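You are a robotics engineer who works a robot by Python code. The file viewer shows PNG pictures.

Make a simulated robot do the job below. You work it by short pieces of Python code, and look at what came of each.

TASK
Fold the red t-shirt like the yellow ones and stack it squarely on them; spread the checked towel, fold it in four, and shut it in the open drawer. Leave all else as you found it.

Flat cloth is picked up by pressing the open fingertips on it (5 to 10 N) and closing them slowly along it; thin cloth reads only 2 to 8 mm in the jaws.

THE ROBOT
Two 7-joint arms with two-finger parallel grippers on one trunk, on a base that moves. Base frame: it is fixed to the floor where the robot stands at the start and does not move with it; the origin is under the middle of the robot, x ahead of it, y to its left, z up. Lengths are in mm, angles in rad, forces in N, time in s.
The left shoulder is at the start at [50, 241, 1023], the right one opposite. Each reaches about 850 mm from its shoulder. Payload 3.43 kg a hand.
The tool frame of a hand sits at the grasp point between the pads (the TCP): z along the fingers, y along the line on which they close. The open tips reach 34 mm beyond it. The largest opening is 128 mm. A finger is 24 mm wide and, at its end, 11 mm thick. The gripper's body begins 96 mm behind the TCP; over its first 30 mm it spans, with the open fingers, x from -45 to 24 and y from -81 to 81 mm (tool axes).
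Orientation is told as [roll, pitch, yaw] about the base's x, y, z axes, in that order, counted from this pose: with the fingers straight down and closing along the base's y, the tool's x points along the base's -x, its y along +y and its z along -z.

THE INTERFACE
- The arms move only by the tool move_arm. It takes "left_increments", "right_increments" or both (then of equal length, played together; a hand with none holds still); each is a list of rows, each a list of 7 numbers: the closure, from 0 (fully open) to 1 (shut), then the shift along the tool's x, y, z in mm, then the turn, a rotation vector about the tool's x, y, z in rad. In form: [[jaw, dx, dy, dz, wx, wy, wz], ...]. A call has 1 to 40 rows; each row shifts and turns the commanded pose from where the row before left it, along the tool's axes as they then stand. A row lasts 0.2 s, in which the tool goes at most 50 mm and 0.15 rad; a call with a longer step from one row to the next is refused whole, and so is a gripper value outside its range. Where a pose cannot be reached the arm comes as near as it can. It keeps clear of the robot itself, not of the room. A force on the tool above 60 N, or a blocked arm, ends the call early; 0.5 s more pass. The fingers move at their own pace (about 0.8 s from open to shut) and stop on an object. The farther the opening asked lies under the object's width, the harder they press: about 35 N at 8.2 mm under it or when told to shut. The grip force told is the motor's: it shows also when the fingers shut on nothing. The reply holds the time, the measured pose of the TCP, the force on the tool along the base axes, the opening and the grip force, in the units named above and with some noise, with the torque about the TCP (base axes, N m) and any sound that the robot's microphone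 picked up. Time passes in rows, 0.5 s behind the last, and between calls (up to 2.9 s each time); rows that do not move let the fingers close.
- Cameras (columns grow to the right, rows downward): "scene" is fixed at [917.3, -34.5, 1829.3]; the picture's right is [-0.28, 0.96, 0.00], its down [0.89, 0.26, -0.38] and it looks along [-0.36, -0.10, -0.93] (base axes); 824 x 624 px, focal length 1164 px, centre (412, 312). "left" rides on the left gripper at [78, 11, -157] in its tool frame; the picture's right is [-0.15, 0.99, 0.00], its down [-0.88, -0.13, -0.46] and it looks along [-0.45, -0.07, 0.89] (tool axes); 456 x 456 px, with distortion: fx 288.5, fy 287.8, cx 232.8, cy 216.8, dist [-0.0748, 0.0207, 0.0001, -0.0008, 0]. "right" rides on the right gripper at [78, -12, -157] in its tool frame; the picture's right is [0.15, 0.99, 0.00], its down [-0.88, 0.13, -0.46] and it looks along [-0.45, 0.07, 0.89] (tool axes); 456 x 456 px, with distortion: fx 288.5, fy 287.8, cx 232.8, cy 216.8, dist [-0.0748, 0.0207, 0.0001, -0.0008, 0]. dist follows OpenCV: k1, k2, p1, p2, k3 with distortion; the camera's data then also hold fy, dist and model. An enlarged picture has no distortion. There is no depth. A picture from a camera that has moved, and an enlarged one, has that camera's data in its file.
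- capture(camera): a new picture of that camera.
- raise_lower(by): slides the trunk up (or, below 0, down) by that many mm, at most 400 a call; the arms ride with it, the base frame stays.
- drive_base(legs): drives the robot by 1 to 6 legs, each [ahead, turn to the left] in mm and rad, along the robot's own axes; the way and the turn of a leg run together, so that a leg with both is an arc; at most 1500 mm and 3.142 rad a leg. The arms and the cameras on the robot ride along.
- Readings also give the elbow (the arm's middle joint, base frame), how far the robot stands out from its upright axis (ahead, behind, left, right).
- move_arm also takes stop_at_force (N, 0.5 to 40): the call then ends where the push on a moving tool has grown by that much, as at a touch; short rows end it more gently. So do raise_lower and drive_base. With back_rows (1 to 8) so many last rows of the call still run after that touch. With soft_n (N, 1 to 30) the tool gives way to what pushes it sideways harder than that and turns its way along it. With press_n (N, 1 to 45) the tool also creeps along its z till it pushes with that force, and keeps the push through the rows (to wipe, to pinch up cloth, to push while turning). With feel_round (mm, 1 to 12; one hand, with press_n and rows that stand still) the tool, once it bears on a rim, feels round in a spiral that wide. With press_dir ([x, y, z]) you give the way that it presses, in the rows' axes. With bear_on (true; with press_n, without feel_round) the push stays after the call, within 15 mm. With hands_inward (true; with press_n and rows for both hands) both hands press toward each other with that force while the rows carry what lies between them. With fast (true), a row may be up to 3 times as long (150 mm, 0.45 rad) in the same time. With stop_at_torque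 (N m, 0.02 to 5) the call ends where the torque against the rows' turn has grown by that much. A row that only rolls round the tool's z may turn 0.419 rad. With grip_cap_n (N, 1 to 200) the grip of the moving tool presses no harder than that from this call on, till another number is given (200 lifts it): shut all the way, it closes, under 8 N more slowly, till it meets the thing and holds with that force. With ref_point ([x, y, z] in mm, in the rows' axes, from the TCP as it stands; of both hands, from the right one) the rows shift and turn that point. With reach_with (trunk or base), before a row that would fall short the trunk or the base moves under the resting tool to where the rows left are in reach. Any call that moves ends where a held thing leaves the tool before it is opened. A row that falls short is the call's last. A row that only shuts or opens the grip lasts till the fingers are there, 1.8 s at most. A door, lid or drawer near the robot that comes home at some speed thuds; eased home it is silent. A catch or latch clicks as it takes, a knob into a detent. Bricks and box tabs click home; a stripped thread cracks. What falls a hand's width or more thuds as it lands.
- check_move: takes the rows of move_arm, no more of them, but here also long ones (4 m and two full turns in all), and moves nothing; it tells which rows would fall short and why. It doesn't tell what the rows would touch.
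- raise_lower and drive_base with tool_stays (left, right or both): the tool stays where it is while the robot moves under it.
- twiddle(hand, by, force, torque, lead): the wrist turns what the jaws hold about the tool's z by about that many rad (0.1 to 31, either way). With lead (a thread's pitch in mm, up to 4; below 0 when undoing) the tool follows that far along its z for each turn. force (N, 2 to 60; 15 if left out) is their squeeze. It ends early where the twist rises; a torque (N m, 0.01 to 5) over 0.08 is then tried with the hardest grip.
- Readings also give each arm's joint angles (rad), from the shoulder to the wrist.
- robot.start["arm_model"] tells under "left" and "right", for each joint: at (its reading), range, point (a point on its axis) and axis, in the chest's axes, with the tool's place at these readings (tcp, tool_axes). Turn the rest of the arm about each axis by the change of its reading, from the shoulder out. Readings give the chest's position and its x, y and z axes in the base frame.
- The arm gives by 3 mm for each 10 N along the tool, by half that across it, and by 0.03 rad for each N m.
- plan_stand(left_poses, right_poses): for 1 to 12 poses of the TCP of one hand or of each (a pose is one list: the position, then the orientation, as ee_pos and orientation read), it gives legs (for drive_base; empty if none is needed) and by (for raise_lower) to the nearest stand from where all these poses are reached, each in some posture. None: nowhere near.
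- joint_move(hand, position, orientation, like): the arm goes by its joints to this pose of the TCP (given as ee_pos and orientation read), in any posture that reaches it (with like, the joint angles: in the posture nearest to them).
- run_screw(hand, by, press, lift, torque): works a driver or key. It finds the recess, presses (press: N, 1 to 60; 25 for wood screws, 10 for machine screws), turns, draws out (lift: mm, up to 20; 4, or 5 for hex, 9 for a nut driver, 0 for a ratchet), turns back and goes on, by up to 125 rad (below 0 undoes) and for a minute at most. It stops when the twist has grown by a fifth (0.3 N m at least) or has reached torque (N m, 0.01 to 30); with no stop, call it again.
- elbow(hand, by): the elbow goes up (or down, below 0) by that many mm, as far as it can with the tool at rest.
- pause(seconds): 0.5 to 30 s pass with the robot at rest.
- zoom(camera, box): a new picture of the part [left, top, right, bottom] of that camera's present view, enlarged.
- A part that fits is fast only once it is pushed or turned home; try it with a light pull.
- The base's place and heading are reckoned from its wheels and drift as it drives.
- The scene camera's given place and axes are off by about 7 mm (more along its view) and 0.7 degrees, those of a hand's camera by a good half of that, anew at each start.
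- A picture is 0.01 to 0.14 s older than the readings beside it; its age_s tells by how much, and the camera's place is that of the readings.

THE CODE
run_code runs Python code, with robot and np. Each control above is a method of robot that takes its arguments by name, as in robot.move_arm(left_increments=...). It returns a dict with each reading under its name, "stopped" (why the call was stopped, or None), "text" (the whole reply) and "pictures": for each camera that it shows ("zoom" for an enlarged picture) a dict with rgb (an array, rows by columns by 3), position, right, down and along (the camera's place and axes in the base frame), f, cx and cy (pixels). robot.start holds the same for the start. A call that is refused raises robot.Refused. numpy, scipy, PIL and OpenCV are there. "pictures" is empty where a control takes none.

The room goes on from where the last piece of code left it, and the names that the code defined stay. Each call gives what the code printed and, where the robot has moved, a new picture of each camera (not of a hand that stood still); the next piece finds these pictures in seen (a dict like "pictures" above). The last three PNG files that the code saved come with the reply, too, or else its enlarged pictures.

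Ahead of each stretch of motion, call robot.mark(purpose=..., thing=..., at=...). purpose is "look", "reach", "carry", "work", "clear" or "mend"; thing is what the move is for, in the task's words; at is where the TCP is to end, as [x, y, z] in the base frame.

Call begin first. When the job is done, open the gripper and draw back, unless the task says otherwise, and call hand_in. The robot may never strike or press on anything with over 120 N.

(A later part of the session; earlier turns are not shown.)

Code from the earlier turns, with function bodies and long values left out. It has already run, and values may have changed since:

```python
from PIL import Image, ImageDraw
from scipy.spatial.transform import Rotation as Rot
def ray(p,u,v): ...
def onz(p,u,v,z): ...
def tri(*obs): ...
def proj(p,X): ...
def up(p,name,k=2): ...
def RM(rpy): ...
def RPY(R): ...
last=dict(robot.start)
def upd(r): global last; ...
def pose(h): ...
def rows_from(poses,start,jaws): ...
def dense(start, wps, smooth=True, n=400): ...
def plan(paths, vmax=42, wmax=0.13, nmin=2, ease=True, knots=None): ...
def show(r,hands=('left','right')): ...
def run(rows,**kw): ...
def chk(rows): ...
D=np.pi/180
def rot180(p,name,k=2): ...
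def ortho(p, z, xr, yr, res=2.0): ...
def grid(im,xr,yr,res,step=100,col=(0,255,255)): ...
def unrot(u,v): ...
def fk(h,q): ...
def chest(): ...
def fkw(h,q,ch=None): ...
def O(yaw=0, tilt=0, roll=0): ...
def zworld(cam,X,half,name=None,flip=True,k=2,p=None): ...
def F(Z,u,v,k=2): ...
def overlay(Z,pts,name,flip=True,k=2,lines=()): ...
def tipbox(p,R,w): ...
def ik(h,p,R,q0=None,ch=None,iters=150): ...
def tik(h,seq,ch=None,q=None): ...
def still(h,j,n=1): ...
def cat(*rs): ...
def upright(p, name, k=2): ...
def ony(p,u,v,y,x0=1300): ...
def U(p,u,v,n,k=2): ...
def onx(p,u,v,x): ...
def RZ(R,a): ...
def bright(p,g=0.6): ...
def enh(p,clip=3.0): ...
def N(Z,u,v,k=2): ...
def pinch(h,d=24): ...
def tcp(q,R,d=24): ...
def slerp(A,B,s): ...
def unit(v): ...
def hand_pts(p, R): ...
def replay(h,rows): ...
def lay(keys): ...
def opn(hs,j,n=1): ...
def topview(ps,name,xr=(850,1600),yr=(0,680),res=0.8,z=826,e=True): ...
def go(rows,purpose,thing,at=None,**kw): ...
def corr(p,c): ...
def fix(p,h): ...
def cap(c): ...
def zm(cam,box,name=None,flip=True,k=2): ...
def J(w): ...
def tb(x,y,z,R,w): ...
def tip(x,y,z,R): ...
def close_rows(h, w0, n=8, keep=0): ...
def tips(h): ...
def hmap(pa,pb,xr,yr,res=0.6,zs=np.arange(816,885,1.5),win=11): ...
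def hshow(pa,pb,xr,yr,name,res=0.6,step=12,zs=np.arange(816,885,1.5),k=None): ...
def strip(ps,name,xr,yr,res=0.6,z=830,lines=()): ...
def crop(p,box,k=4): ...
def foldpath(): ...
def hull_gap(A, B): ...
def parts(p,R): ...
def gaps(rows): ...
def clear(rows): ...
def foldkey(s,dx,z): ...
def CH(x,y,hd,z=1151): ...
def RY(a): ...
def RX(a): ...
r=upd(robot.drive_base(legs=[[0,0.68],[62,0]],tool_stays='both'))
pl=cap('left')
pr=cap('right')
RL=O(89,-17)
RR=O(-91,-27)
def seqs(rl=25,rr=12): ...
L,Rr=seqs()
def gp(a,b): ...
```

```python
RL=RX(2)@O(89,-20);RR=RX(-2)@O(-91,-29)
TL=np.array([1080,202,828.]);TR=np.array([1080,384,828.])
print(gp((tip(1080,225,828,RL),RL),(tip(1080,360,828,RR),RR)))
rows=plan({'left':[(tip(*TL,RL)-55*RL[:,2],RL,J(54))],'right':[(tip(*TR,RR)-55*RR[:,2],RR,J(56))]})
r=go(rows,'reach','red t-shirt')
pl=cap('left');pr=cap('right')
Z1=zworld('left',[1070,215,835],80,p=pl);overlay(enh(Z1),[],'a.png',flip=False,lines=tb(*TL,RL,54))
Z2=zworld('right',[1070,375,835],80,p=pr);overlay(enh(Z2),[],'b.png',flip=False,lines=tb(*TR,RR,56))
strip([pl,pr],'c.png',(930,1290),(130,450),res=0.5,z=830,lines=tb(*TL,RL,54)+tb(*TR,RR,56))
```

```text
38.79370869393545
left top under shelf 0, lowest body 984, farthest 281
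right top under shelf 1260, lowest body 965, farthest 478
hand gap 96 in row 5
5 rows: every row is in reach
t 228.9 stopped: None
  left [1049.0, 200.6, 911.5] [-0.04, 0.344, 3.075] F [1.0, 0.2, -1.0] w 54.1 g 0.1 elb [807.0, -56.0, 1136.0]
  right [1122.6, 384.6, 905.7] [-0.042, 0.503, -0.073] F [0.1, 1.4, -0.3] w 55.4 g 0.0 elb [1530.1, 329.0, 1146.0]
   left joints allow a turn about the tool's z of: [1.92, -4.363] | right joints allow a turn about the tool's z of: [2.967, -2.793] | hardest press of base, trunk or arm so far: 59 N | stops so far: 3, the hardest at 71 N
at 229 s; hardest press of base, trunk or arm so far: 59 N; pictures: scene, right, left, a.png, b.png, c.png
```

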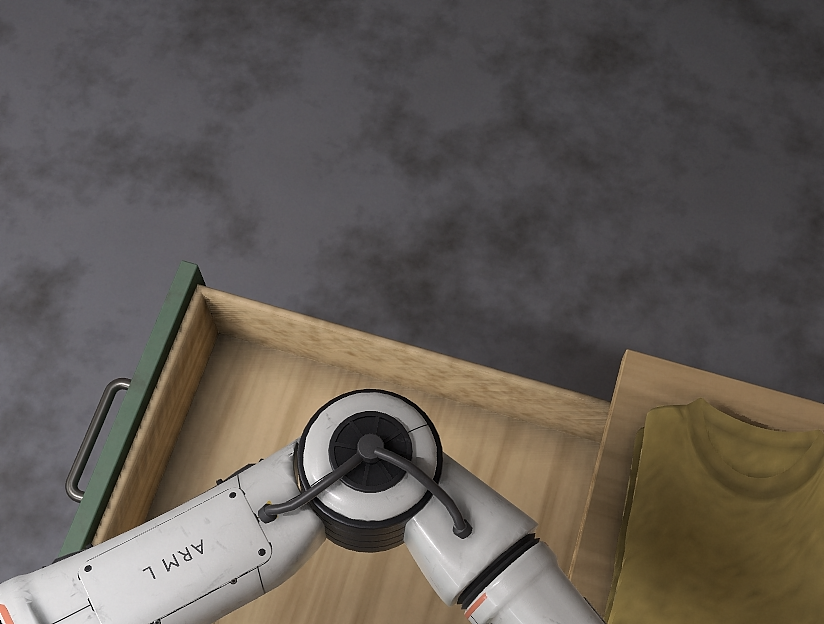

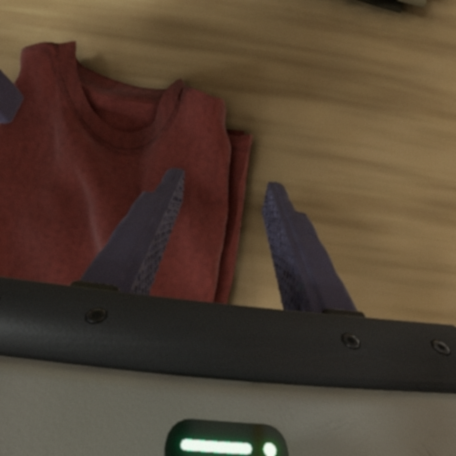

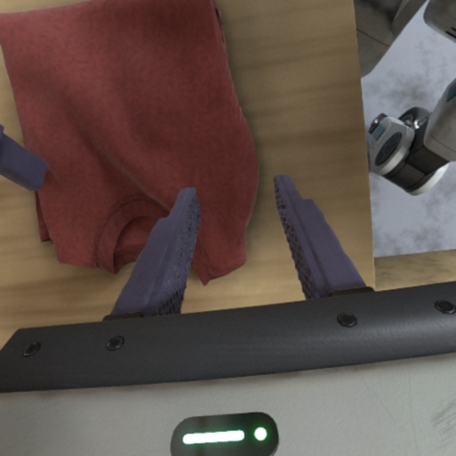

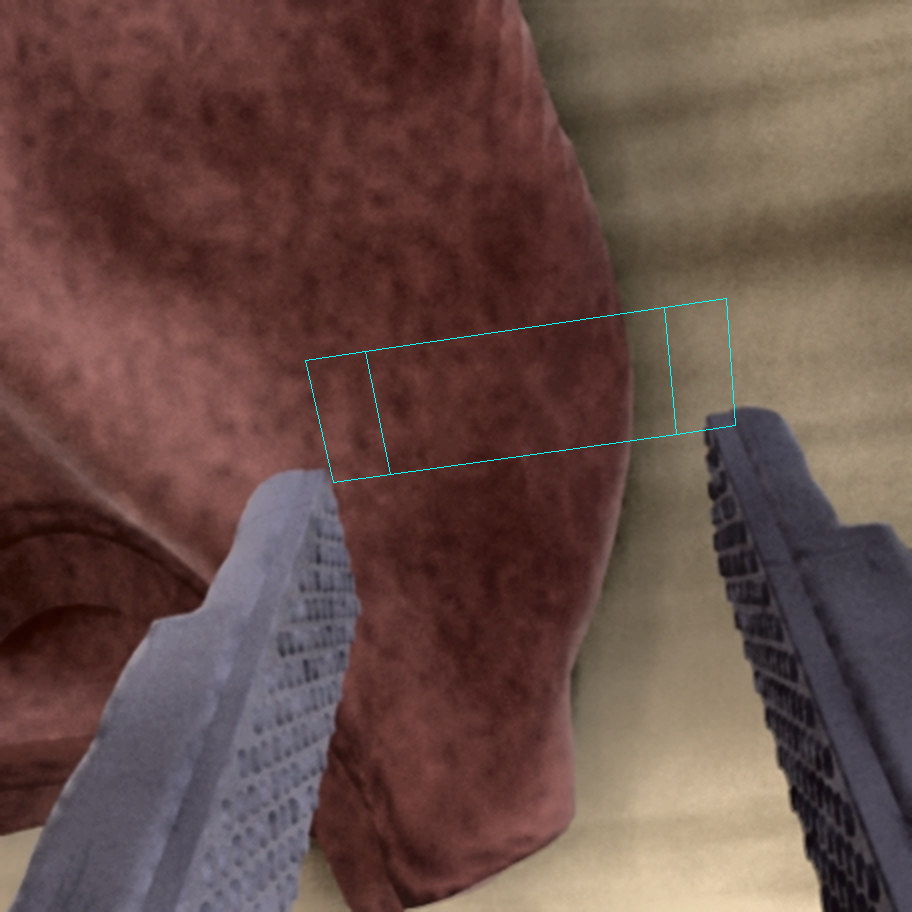

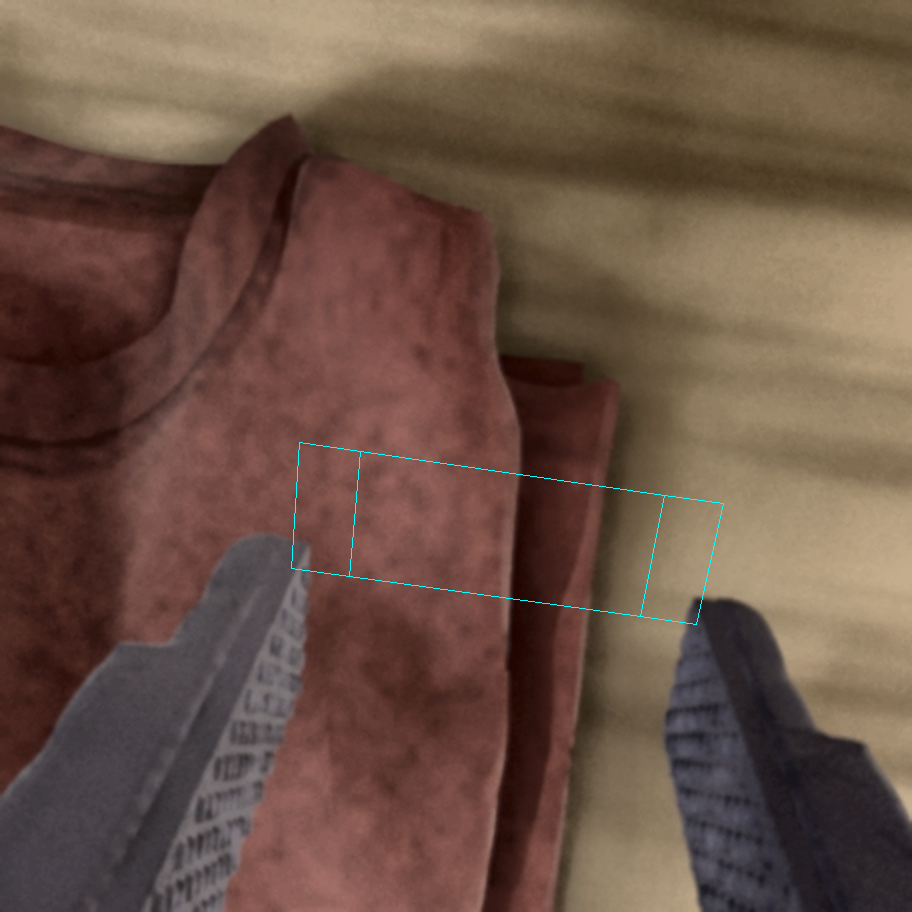

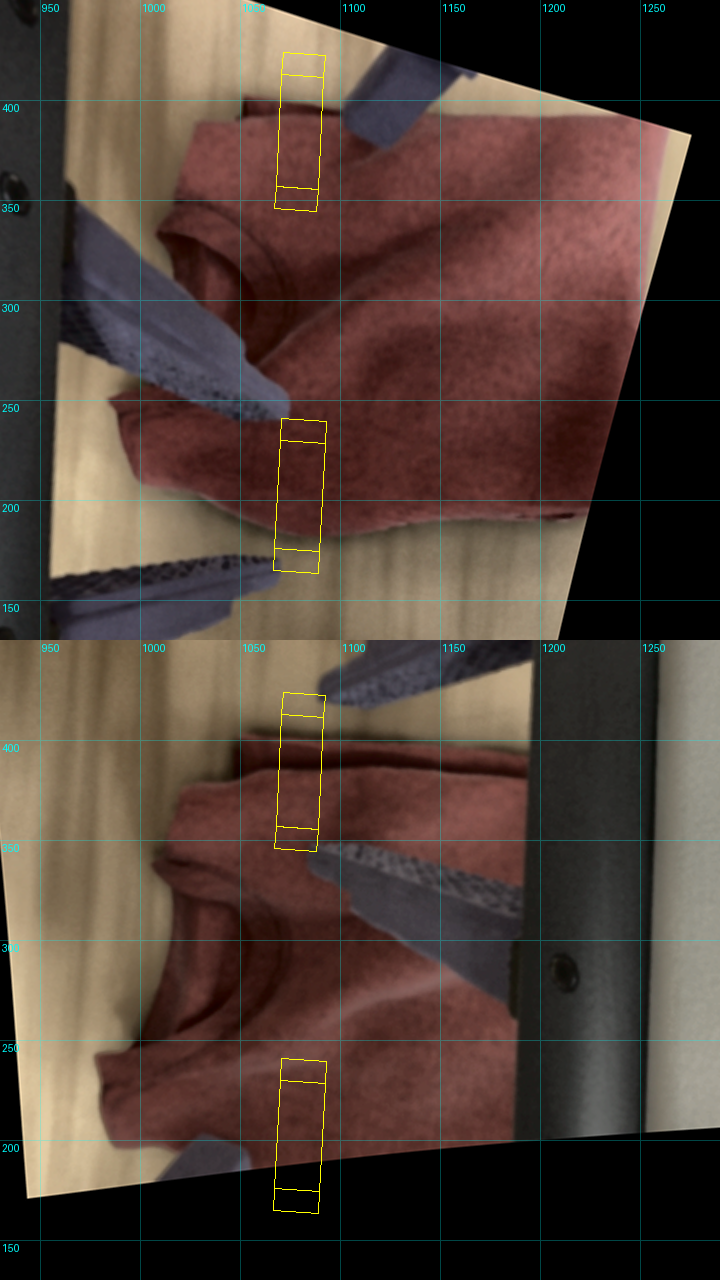

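```python
TL=np.array([1079,201,831.]);TR=np.array([1080,383,832.])
rows=plan({'left':[(tip(*TL,RL),RL,J(60))],'right':[(tip(*TR,RR),RR,J(56))]},vmax=20)
r=go(rows,'reach','red t-shirt')
print(tips('left'),tips('right'))
rows={**close_rows('left',60,8,-1),**close_rows('right',56,8,-1)}
r=go(rows,'reach','red t-shirt',press_n=7,grip_cap_n=35)
print(tips('left'),tips('right'))
pl=cap('left');pr=cap('right')
Z1=zworld('left',[1075,225,835],80,'a.png',flip=False,p=pl);Z2=zworld('right',[1075,362,835],80,'b.png',flip=False,p=pr)
```

```text
left top under shelf 0, lowest body 935, farthest 276
right top under shelf 1218, lowest body 921, farthest 467
hand gap 59 in row 3
3 rows: every row is in reach
t 230.4 stopped: None
  left [1068.0, 200.2, 863.5] [-0.042, 0.349, 3.075] F [-0.3, -1.4, 2.6] w 61.1 g 0.1 elb [817.1, -51.0, 1110.0]
  right [1096.7, 383.0, 863.6] [-0.044, 0.504, -0.073] F [1.1, 1.5, 3.3] w 55.4 g 0.1 elb [1498.0, 351.0, 1153.0]
   left joints allow a turn about the tool's z of: [1.92, -4.363] | right joints allow a turn about the tool's z of: [2.967, -2.967] | hardest press of base, trunk or arm so far: 59 N | stops so far: 3, the hardest at 71 N
[1079.7  200.9  831.6] [1080.2  382.7  833.9]
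left top under shelf 0, lowest body 935, farthest 301
right top under shelf 1218, lowest body 923, farthest 466
hand gap 37 in row 10
12 rows: every row is in reach
t 233.0 stopped: None
  left [1071.7, 225.5, 862.7] [-0.035, 0.353, 3.077] F [0.7, -4.3, 7.8] w 7.8 g 5.2 elb [836.0, -34.0, 1108.0]
  right [1093.7, 360.0, 863.7] [-0.033, 0.511, -0.068] F [0.7, 3.6, 7.4] w 3.4 g 33.4 elb [1498.0, 352.0, 1152.0]
   left joints allow a turn about the tool's z of: [1.92, -4.189] | right joints allow a turn about the tool's z of: [2.793, -3.142] | hardest press of base, trunk or arm so far: 59 N | stops so far: 3, the hardest at 71 N
[1083.5  225.9  830.8] [1077.   360.   834.1]
at 233 s; hardest press of base, trunk or arm so far: 59 N; pictures: scene, right, left, a.png, b.png
```

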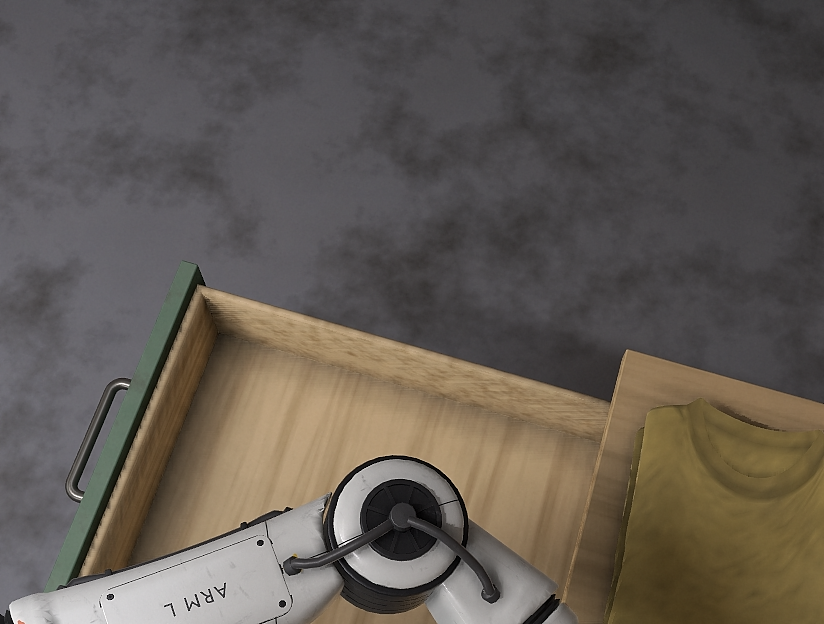

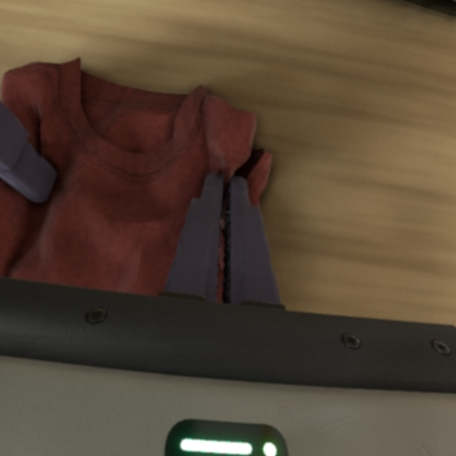

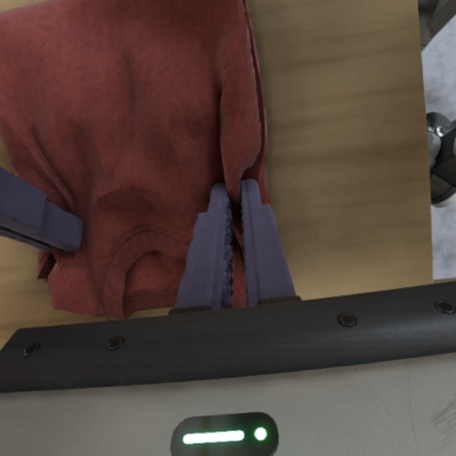

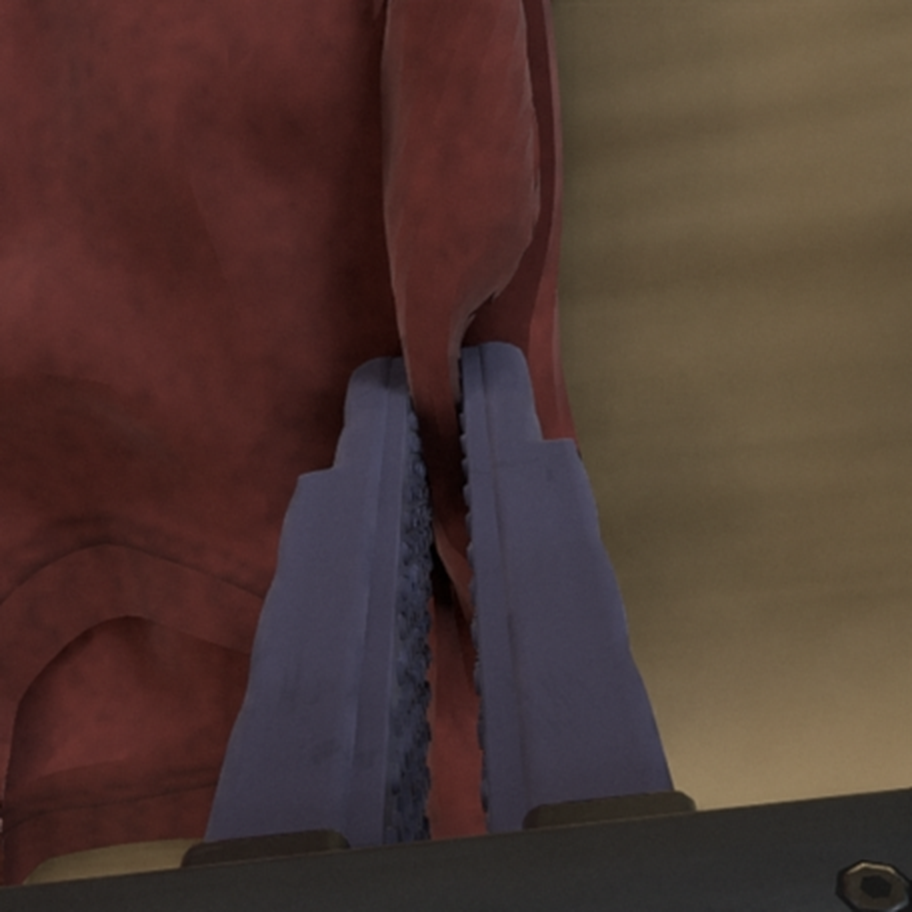

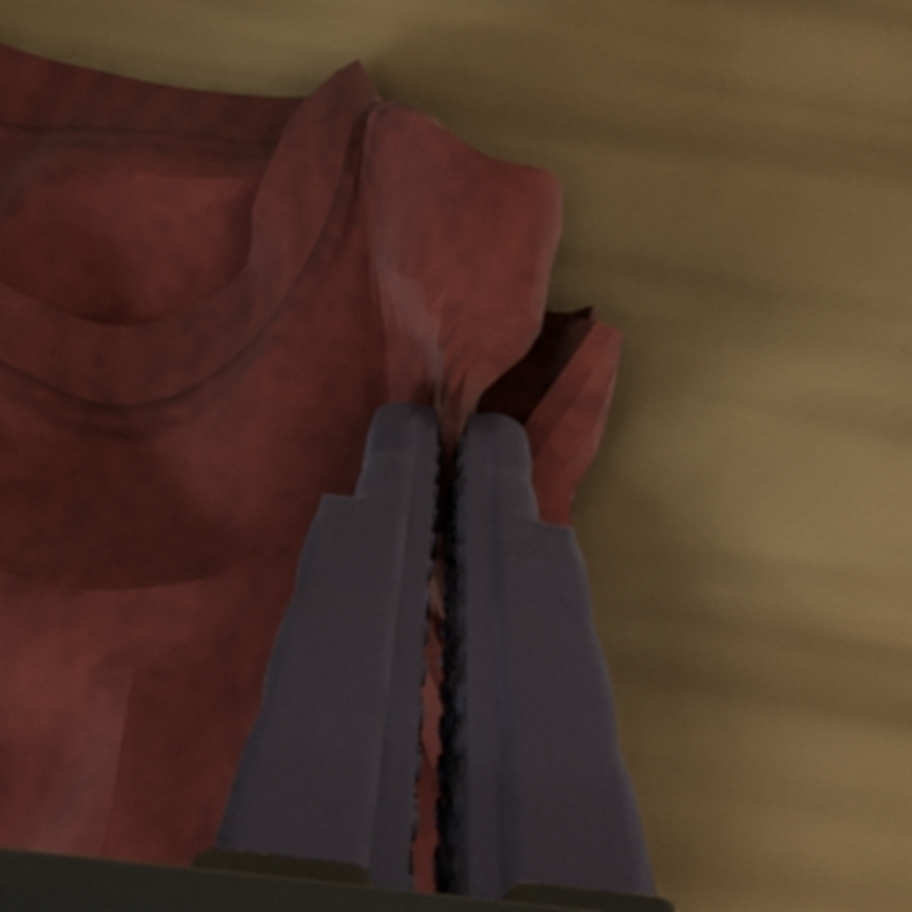

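```python
def RS(h,th): return RX(th)@O(89,-20) if h=='left' else RX(-th)@O(-91,-29)
def frI(h,I,w,th):
    R=RS(h,th);return (np.array(I,float)+w/2*R[:,1]-34*R[:,2],R,J(w))
def thw(w,d=7.5): return min(20,np.degrees(np.arcsin(min(1,d/max(w,1e-3)))))
IL=np.array([1084,244,832.]);IR=np.array([1080,355,835.])
rows=plan({'left':[frI('left',[1083,230,836],45,3),frI('left',[1081,240,850],72,5),frI('left',IL,74,thw(74))],
           'right':[frI('right',[1078,358,837],45,3),frI('right',[1081,356,843],58,5),frI('right',IR,58,thw(58))]},vmax=9)
r=go(rows,'mend','red t-shirt')
print(tips('left'),tips('right'),r['left_wrist_torque'],r['right_wrist_torque'])
pl=cap('left');pr=cap('right')
Z1=zworld('left',[1075,215,835],80,'a.png',flip=False,p=pl);Z2=zworld('right',[1075,375,835],80,'b.png',flip=False,p=pr)
```

```text
left top under shelf 0, lowest body 926, farthest 298
right top under shelf 1218, lowest body 912, farthest 483
hand gap 39 in row 1
8 rows: every row is in reach
t 235.1 stopped: None
  left [1069.7, 204.6, 860.1] [-0.103, 0.333, 3.054] F [0.4, -2.2, 8.5] w 74.9 g 0.1 elb [814.0, -54.0, 1109.0]
  right [1098.8, 385.6, 860.3] [-0.147, 0.494, -0.124] F [1.8, 2.6, 5.1] w 58.0 g 0.1 elb [1496.0, 353.0, 1152.0]
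   left joints allow a turn about the tool's z of: [1.92, -4.014] | right joints allow a turn about the tool's z of: [3.142, -2.793] | hardest press of base, trunk or arm so far: 59 N | stops so far: 3, the hardest at 71 N
[1081.   207.1  828.1] [1082.4  382.6  830.7] [-0.11, 0.56, 0.13] [-0.66, -0.09, 0.14]
at 235 s; hardest press of base, trunk or arm so far: 59 N; pictures: scene, right, left, a.png, b.png
```

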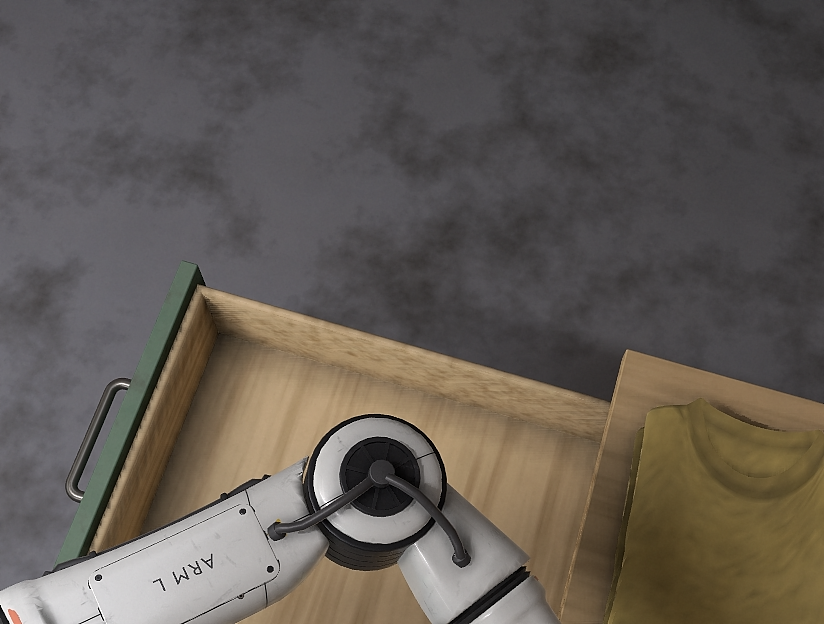

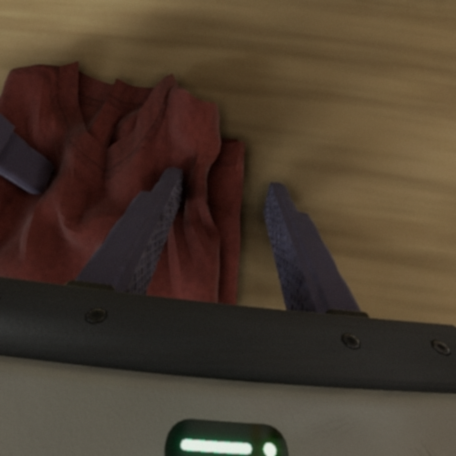

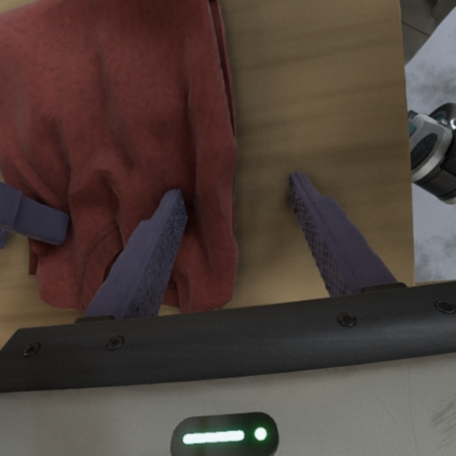

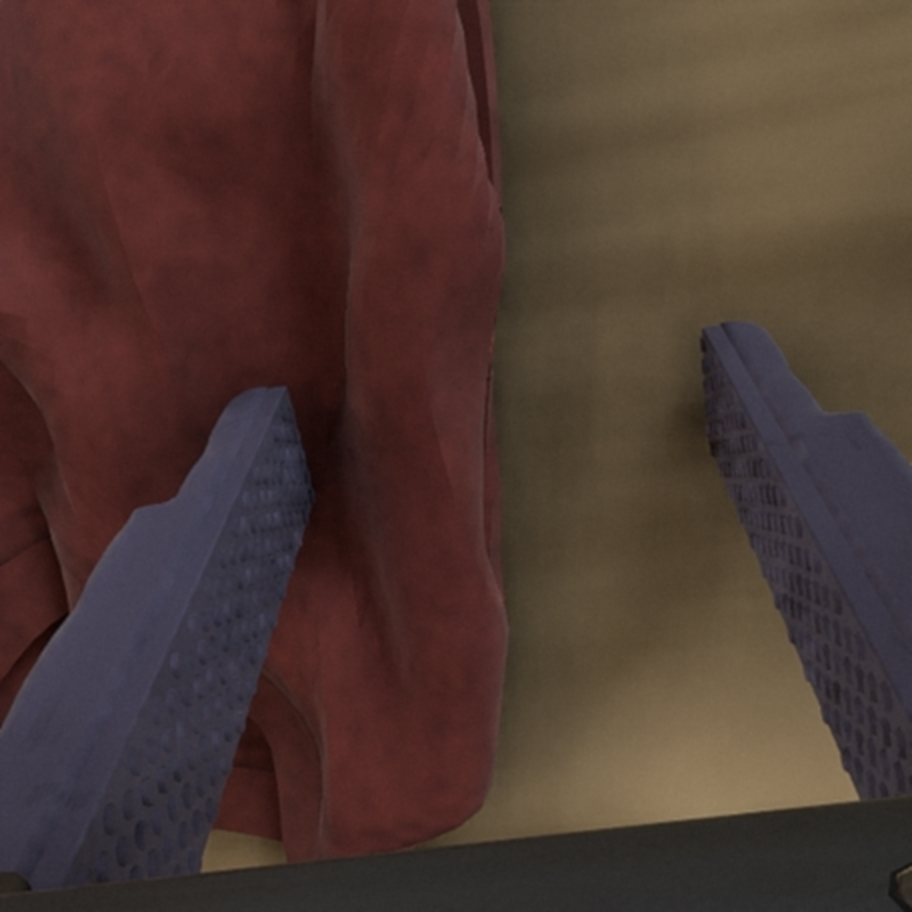

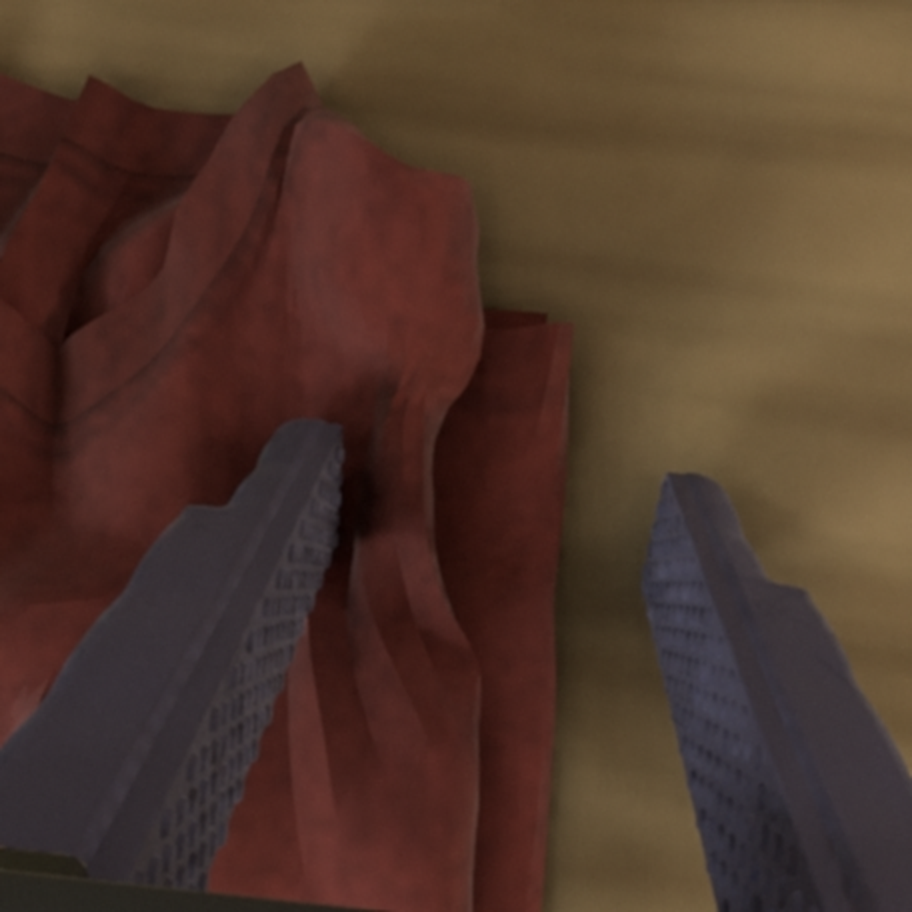

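```python
def inner(h):
    p,R=pose(h);return p+34*R[:,2]-last[h+'_gripper_width']/2*R[:,1]
def sweep(h,ws,d,dz=-1.5):
    I=inner(h)+[0,0,dz];S=[frI(h,I,w,thw(w,d)) for w in ws]
    return rows_from([(s[0],s[1]) for s in S],pose(h),[s[2] for s in S])
print(inner('left'),inner('right'))
rows={'left':sweep('left',[74,74,66,58,50,43,37,32,27,23,20,20],7.5),'right':sweep('right',[58,58,53,48,43,38,33,29,26,23,20,20],8)}
r=go(rows,'mend','red t-shirt',press_n=8,grip_cap_n=30)
print(inner('left'),inner('right'))
pl=cap('left');pr=cap('right')
Z1=zworld('left',[1075,235,835],70,'a.png',flip=False,p=pl);Z2=zworld('right',[1075,365,835],70,'b.png',flip=False,p=pr)
```

```text
[1083.   244.3  831.8] [1080.8  353.9  834.4]
left top under shelf 0, lowest body 900, farthest 282
right top under shelf 1218, lowest body 888, farthest 503
hand gap 42 in row 11
12 rows: every row is in reach
t 237.7 stopped: None
  left [1069.7, 223.2, 860.7] [-0.365, 0.314, 2.974] F [-0.4, -8.0, 7.7] w 20.5 g 1.8 elb [794.0, -75.0, 1101.0]
  right [1099.7, 376.0, 860.6] [-0.38, 0.455, -0.234] F [2.1, 7.4, 5.7] w 19.8 g 1.4 elb [1487.0, 358.0, 1152.0]
   left joints allow a turn about the tool's z of: [2.094, -4.363] | right joints allow a turn about the tool's z of: [3.316, -2.618] | hardest press of base, trunk or arm so far: 59 N | stops so far: 3, the hardest at 71 N
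[1081.9  243.2  834. ] [1082.7  357.6  835.5]
at 238 s; hardest press of base, trunk or arm so far: 59 N; pictures: scene, right, left, a.png, b.png
```

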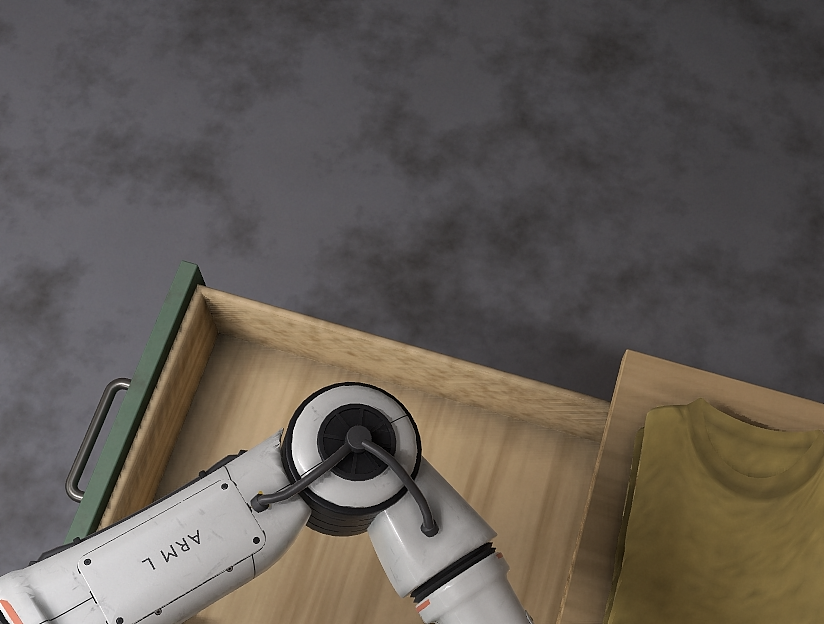

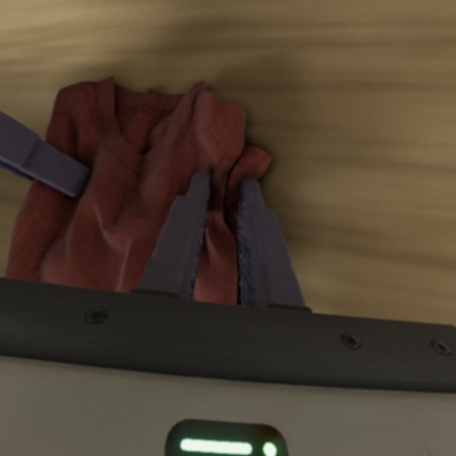

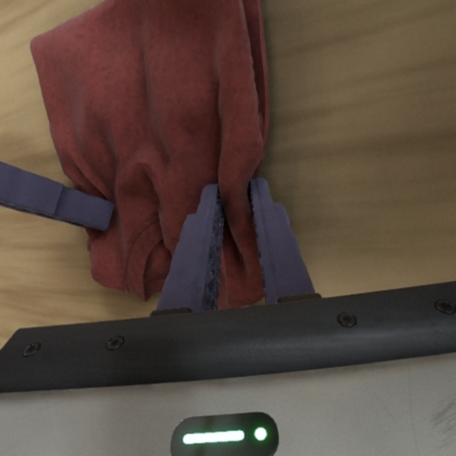

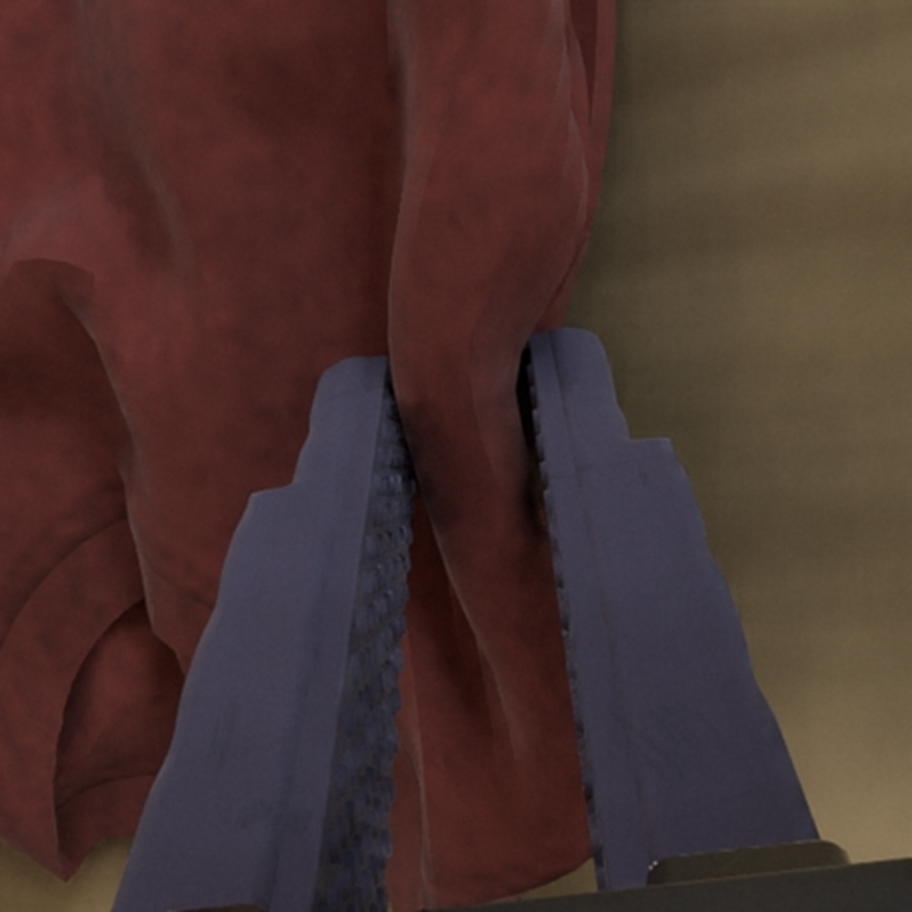

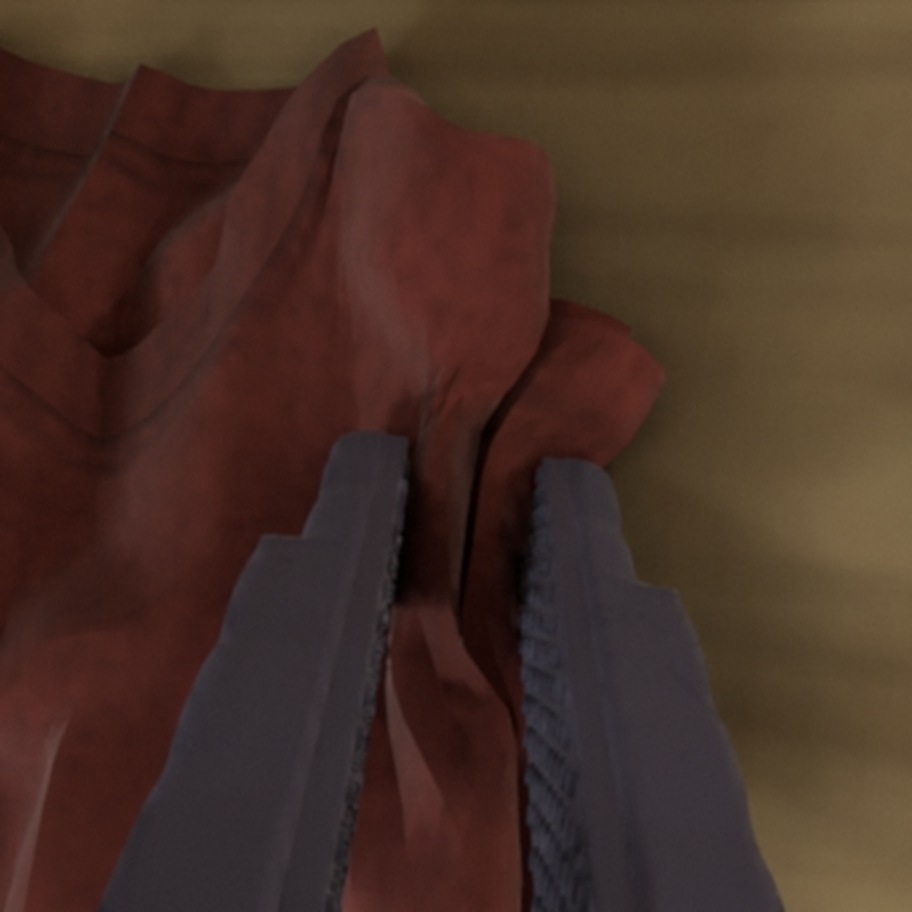

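```python
rows={h:[[J(14),0,0,0,0,0,0],[J(7),0,0,0,0,0,0]]+[[1,0,0,0,0,0,0]]*3 for h in ('left','right')}
r=go(rows,'mend','red t-shirt',grip_cap_n=35)
print(tips('left'),tips('right'))
pl=cap('left');pr=cap('right')
Z1=zworld('left',[1075,235,835],70,'a.png',flip=False,p=pl);Z2=zworld('right',[1075,365,835],70,'b.png',flip=False,p=pr)
```

```text
left top under shelf 0, lowest body 903, farthest 270
right top under shelf 1217, lowest body 893, farthest 503
hand gap 47 in row 1
5 rows: every row is in reach
t 244.6 stopped: None
  left [1070.0, 224.9, 859.8] [-0.381, 0.314, 2.967] F [1.6, -2.2, 4.9] w 8.6 g 7.8 elb [793.0, -76.0, 1100.0]
  right [1098.8, 372.6, 860.1] [-0.396, 0.452, -0.239] F [0.7, 2.7, 5.0] w 7.5 g 28.8 elb [1486.0, 359.0, 1151.0]
   left joints allow a turn about the tool's z of: [2.094, -4.363] | right joints allow a turn about the tool's z of: [3.316, -2.618] | hardest press of base, trunk or arm so far: 59 N | stops so far: 3, the hardest at 71 N
[1081.8  235.7  829.8] [1082.4  363.1  831.9]
at 245 s; hardest press of base, trunk or arm so far: 59 N; pictures: scene, right, left, a.png, b.png
```

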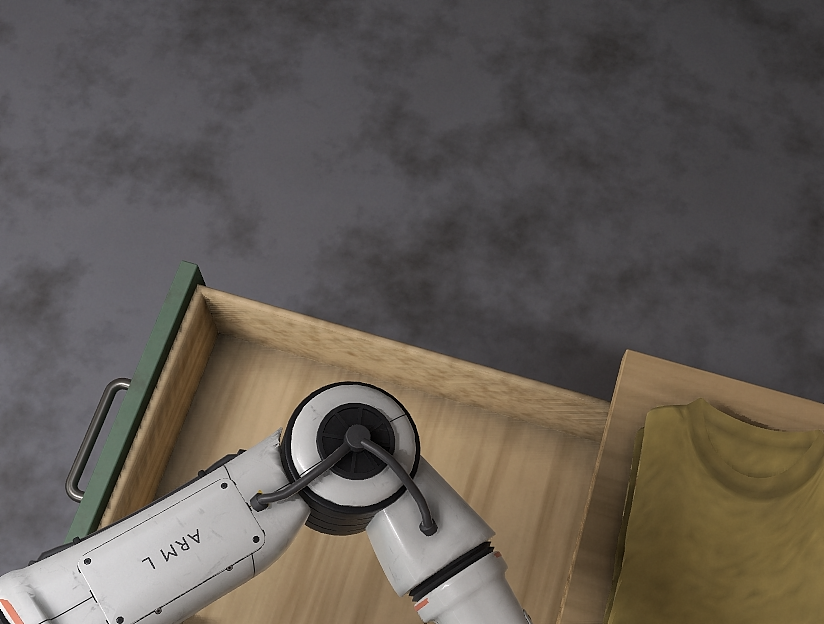

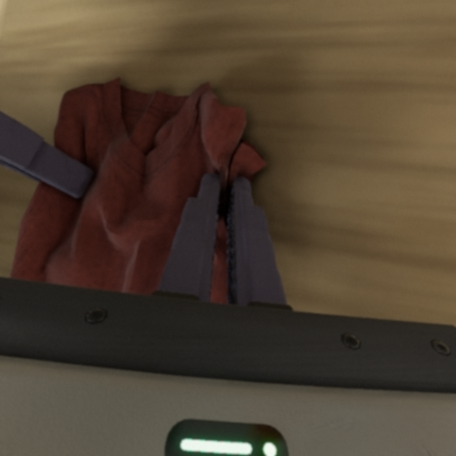

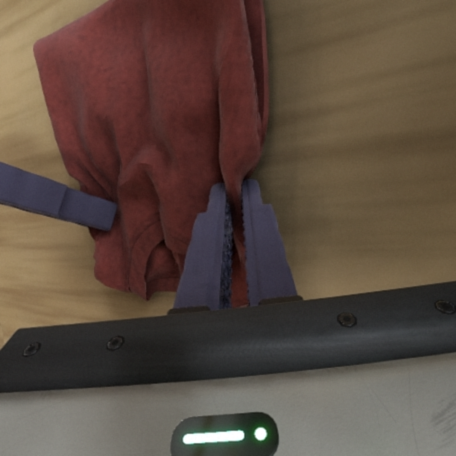

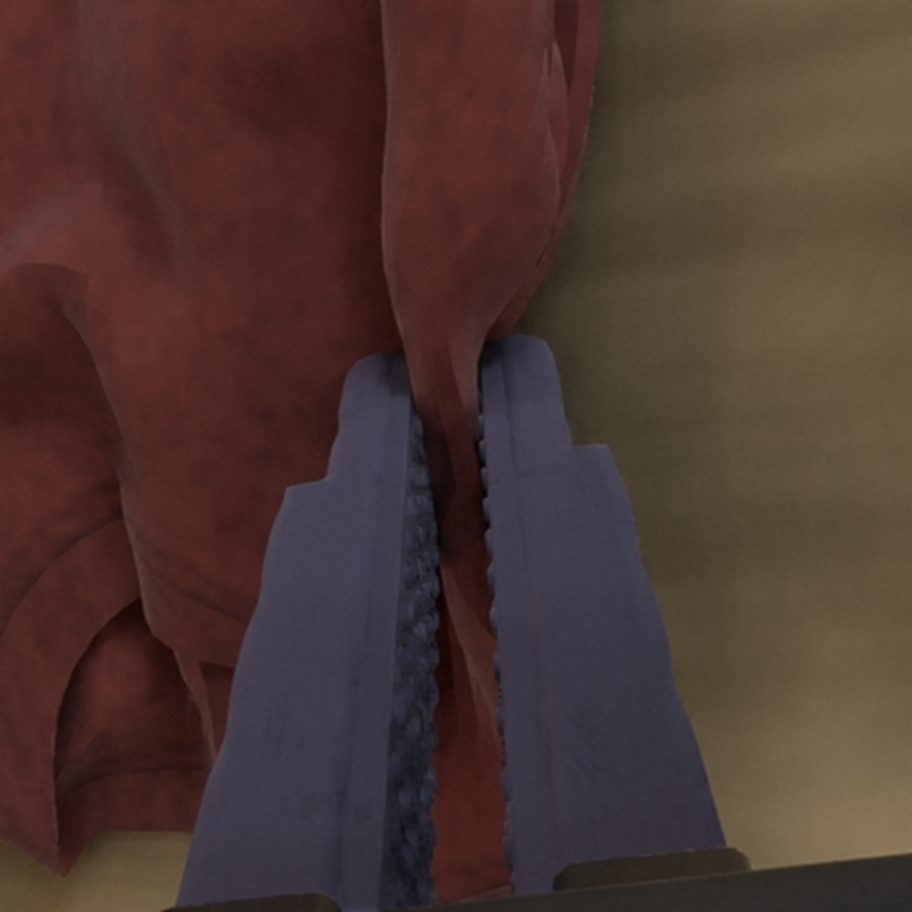

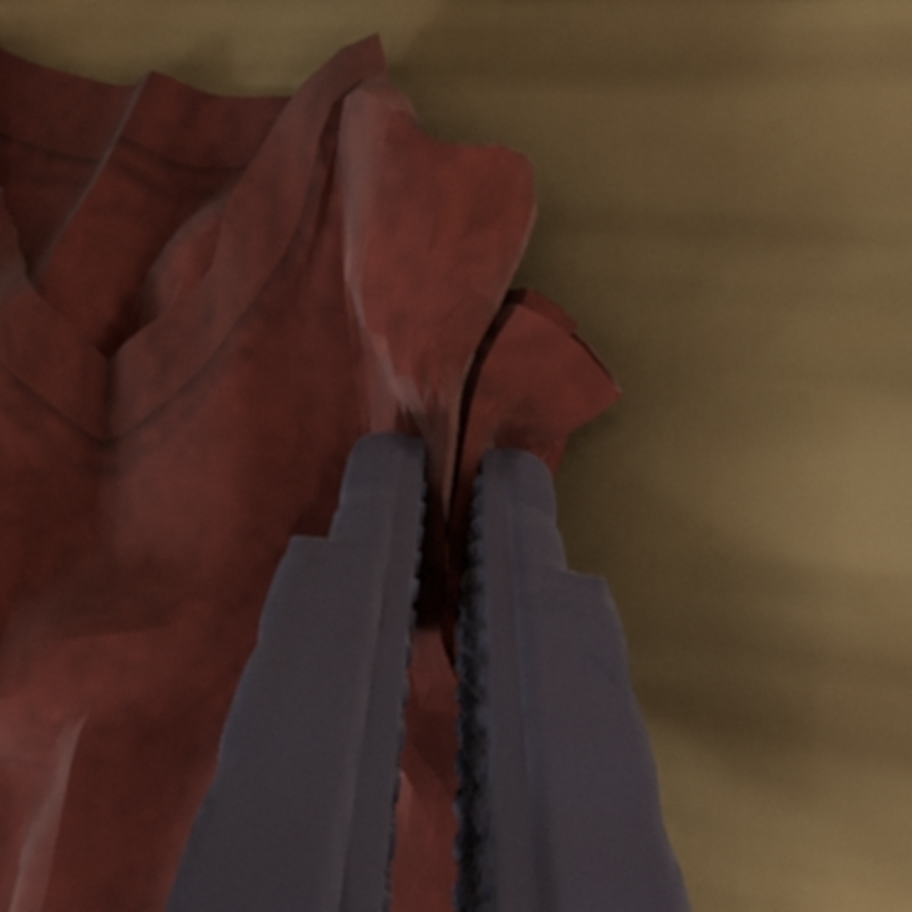

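```python
r=go(opn(('left','right'),1,2),'carry','red t-shirt',grip_cap_n=30)
if r['left_gripper_force']<20: r=go(opn(('left','right'),1,3),'carry','red t-shirt',grip_cap_n=200)
assert r['left_gripper_force']>15 and r['right_gripper_force']>15
T0={h:tips(h) for h in ('left','right')};R0h={h:pose(h)[1] for h in T0}
def both(d,nose=0,yaw=0,spread=0,unroll=(0,0)):
    c=(T0['left']+T0['right'])/2;out={}
    for i,h in enumerate(('left','right')):
        s=-1 if h=='left' else 1
        R=RZ(yaw)@RY(nose)@RX(s*unroll[i])@R0h[h]
        t=c+np.array(d,float)+RZ(yaw)@(T0[h]-c+[0,s*spread/2,0])
        out[h]=(t-34*R[:,2],R,1.)
    return out
def path(*W): return {h:[w[h] for w in W] for h in ('left','right')}
print(RZ(10))
W=[both([-8,-1,28],4,0,2),both([-70,-12,75],14,0,4,(0,3))]
r=go(plan(path(*W),vmax=22),'carry','red t-shirt')
pl=cap('left');pr=cap('right')
Image.fromarray(np.hstack([enh(pl)['rgb'],enh(pr)['rgb']])).resize((1824,912),Image.LANCZOS).save('a.png')
```

```text
left top under shelf 0, lowest body 901, farthest 271
right top under shelf 1217, lowest body 891, farthest 503
hand gap 41 in row 1
2 rows: every row is in reach
t 245.6 stopped: None
  left [1070.2, 225.7, 860.8] [-0.382, 0.314, 2.965] F [1.3, 0.6, 5.6] w 6.0 g 30.8 elb [794.0, -76.0, 1100.0]
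  right [1098.8, 372.7, 860.1] [-0.398, 0.452, -0.239] F [0.5, 2.5, 5.0] w 7.5 g 28.6 elb [1486.0, 359.0, 1151.0]
   left joints allow a turn about the tool's z of: [2.094, -4.363] | right joints allow a turn about the tool's z of: [3.316, -2.618] | hardest press of base, trunk or arm so far: 59 N | stops so far: 3, the hardest at 71 N
Traceback (most recent call last):
  File "code102", line 14, in <module>
    print(RZ(10))
          ~~^^^^
TypeError: RZ() missing 1 required positional argument: 'a'
at 246 s; hardest press of base, trunk or arm so far: 59 N; pictures: scene
```

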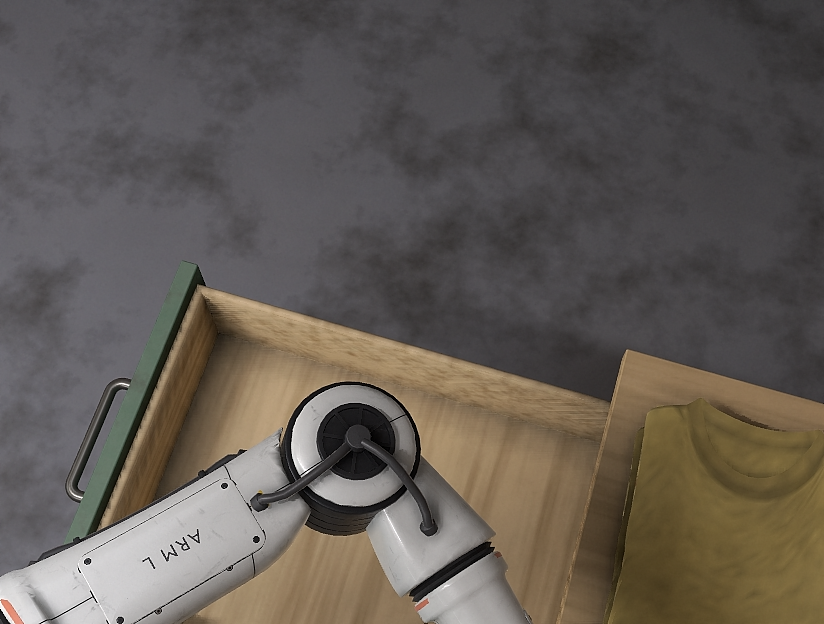

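```python
def Rz(a): return Rot.from_euler('z',a*D).as_matrix()
def both(d,nose=0,yaw=0,spread=0,unroll=(0,0)):
    c=(T0['left']+T0['right'])/2;out={}
    for i,h in enumerate(('left','right')):
        s=-1 if h=='left' else 1
        R=Rz(yaw)@RY(nose)@RX(s*unroll[i])@R0h[h]
        t=c+np.array(d,float)+Rz(yaw)@(T0[h]-c+[0,s*spread/2,0])
        out[h]=(t-34*R[:,2],R,1.)
    return out
print(T0)
E=both([-385,-60,30],0,0,4,(0,6));tik('left',[E['left']]);tik('right',[E['right']])
W=[both([-8,-2,26],4,0,2),both([-85,-35,75],14,0,4,(0,3))]
r=go(plan(path(*W),vmax=24),'carry','red t-shirt')
pl=cap('left');pr=cap('right')
Image.fromarray(np.hstack([enh(pl)['rgb'],enh(pr)['rgb']])).resize((1824,912),Image.LANCZOS).save('a.png')
```

```text
{'left': array([1082. ,  236.5,  830.8]), 'right': array([1082.4,  363.1,  831.9])}
left [685.2 163.7 890.8] [1.44, 0.45, -1.5, 0.95, -1.21, 1.35, -2.12] err 0 0.00 elbow [ 729.2 -183.5 1116.6]
right [713.8 311.7 890.9] [1.57, 0.15, -1.85, 0.78, -1.06, 0.9, -0.11] err 0 0.00 elbow [1119.6  308.5 1147. ]
left top under shelf 0, lowest body 911, farthest 271
right top under shelf 1225, lowest body 896, farthest 504
hand gap 41 in row 1
7 rows: every row is in reach
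t 247.9 stopped: None
  left [992.2, 188.6, 935.5] [-0.328, 0.072, 2.977] F [1.8, -0.1, -1.6] w 5.7 g 29.5 elb [764.0, -108.0, 1173.0]
  right [1020.0, 338.6, 928.4] [-0.407, 0.7, -0.248] F [1.8, 1.6, -0.8] w 7.3 g 27.6 elb [1471.0, 366.0, 1157.0]
   left joints allow a turn about the tool's z of: [2.094, -4.189] | right joints allow a turn about the tool's z of: [3.316, -2.793] | hardest press of base, trunk or arm so far: 59 N | stops so far: 3, the hardest at 71 N
at 248 s; hardest press of base, trunk or arm so far: 59 N; pictures: scene, right, left, a.png
```

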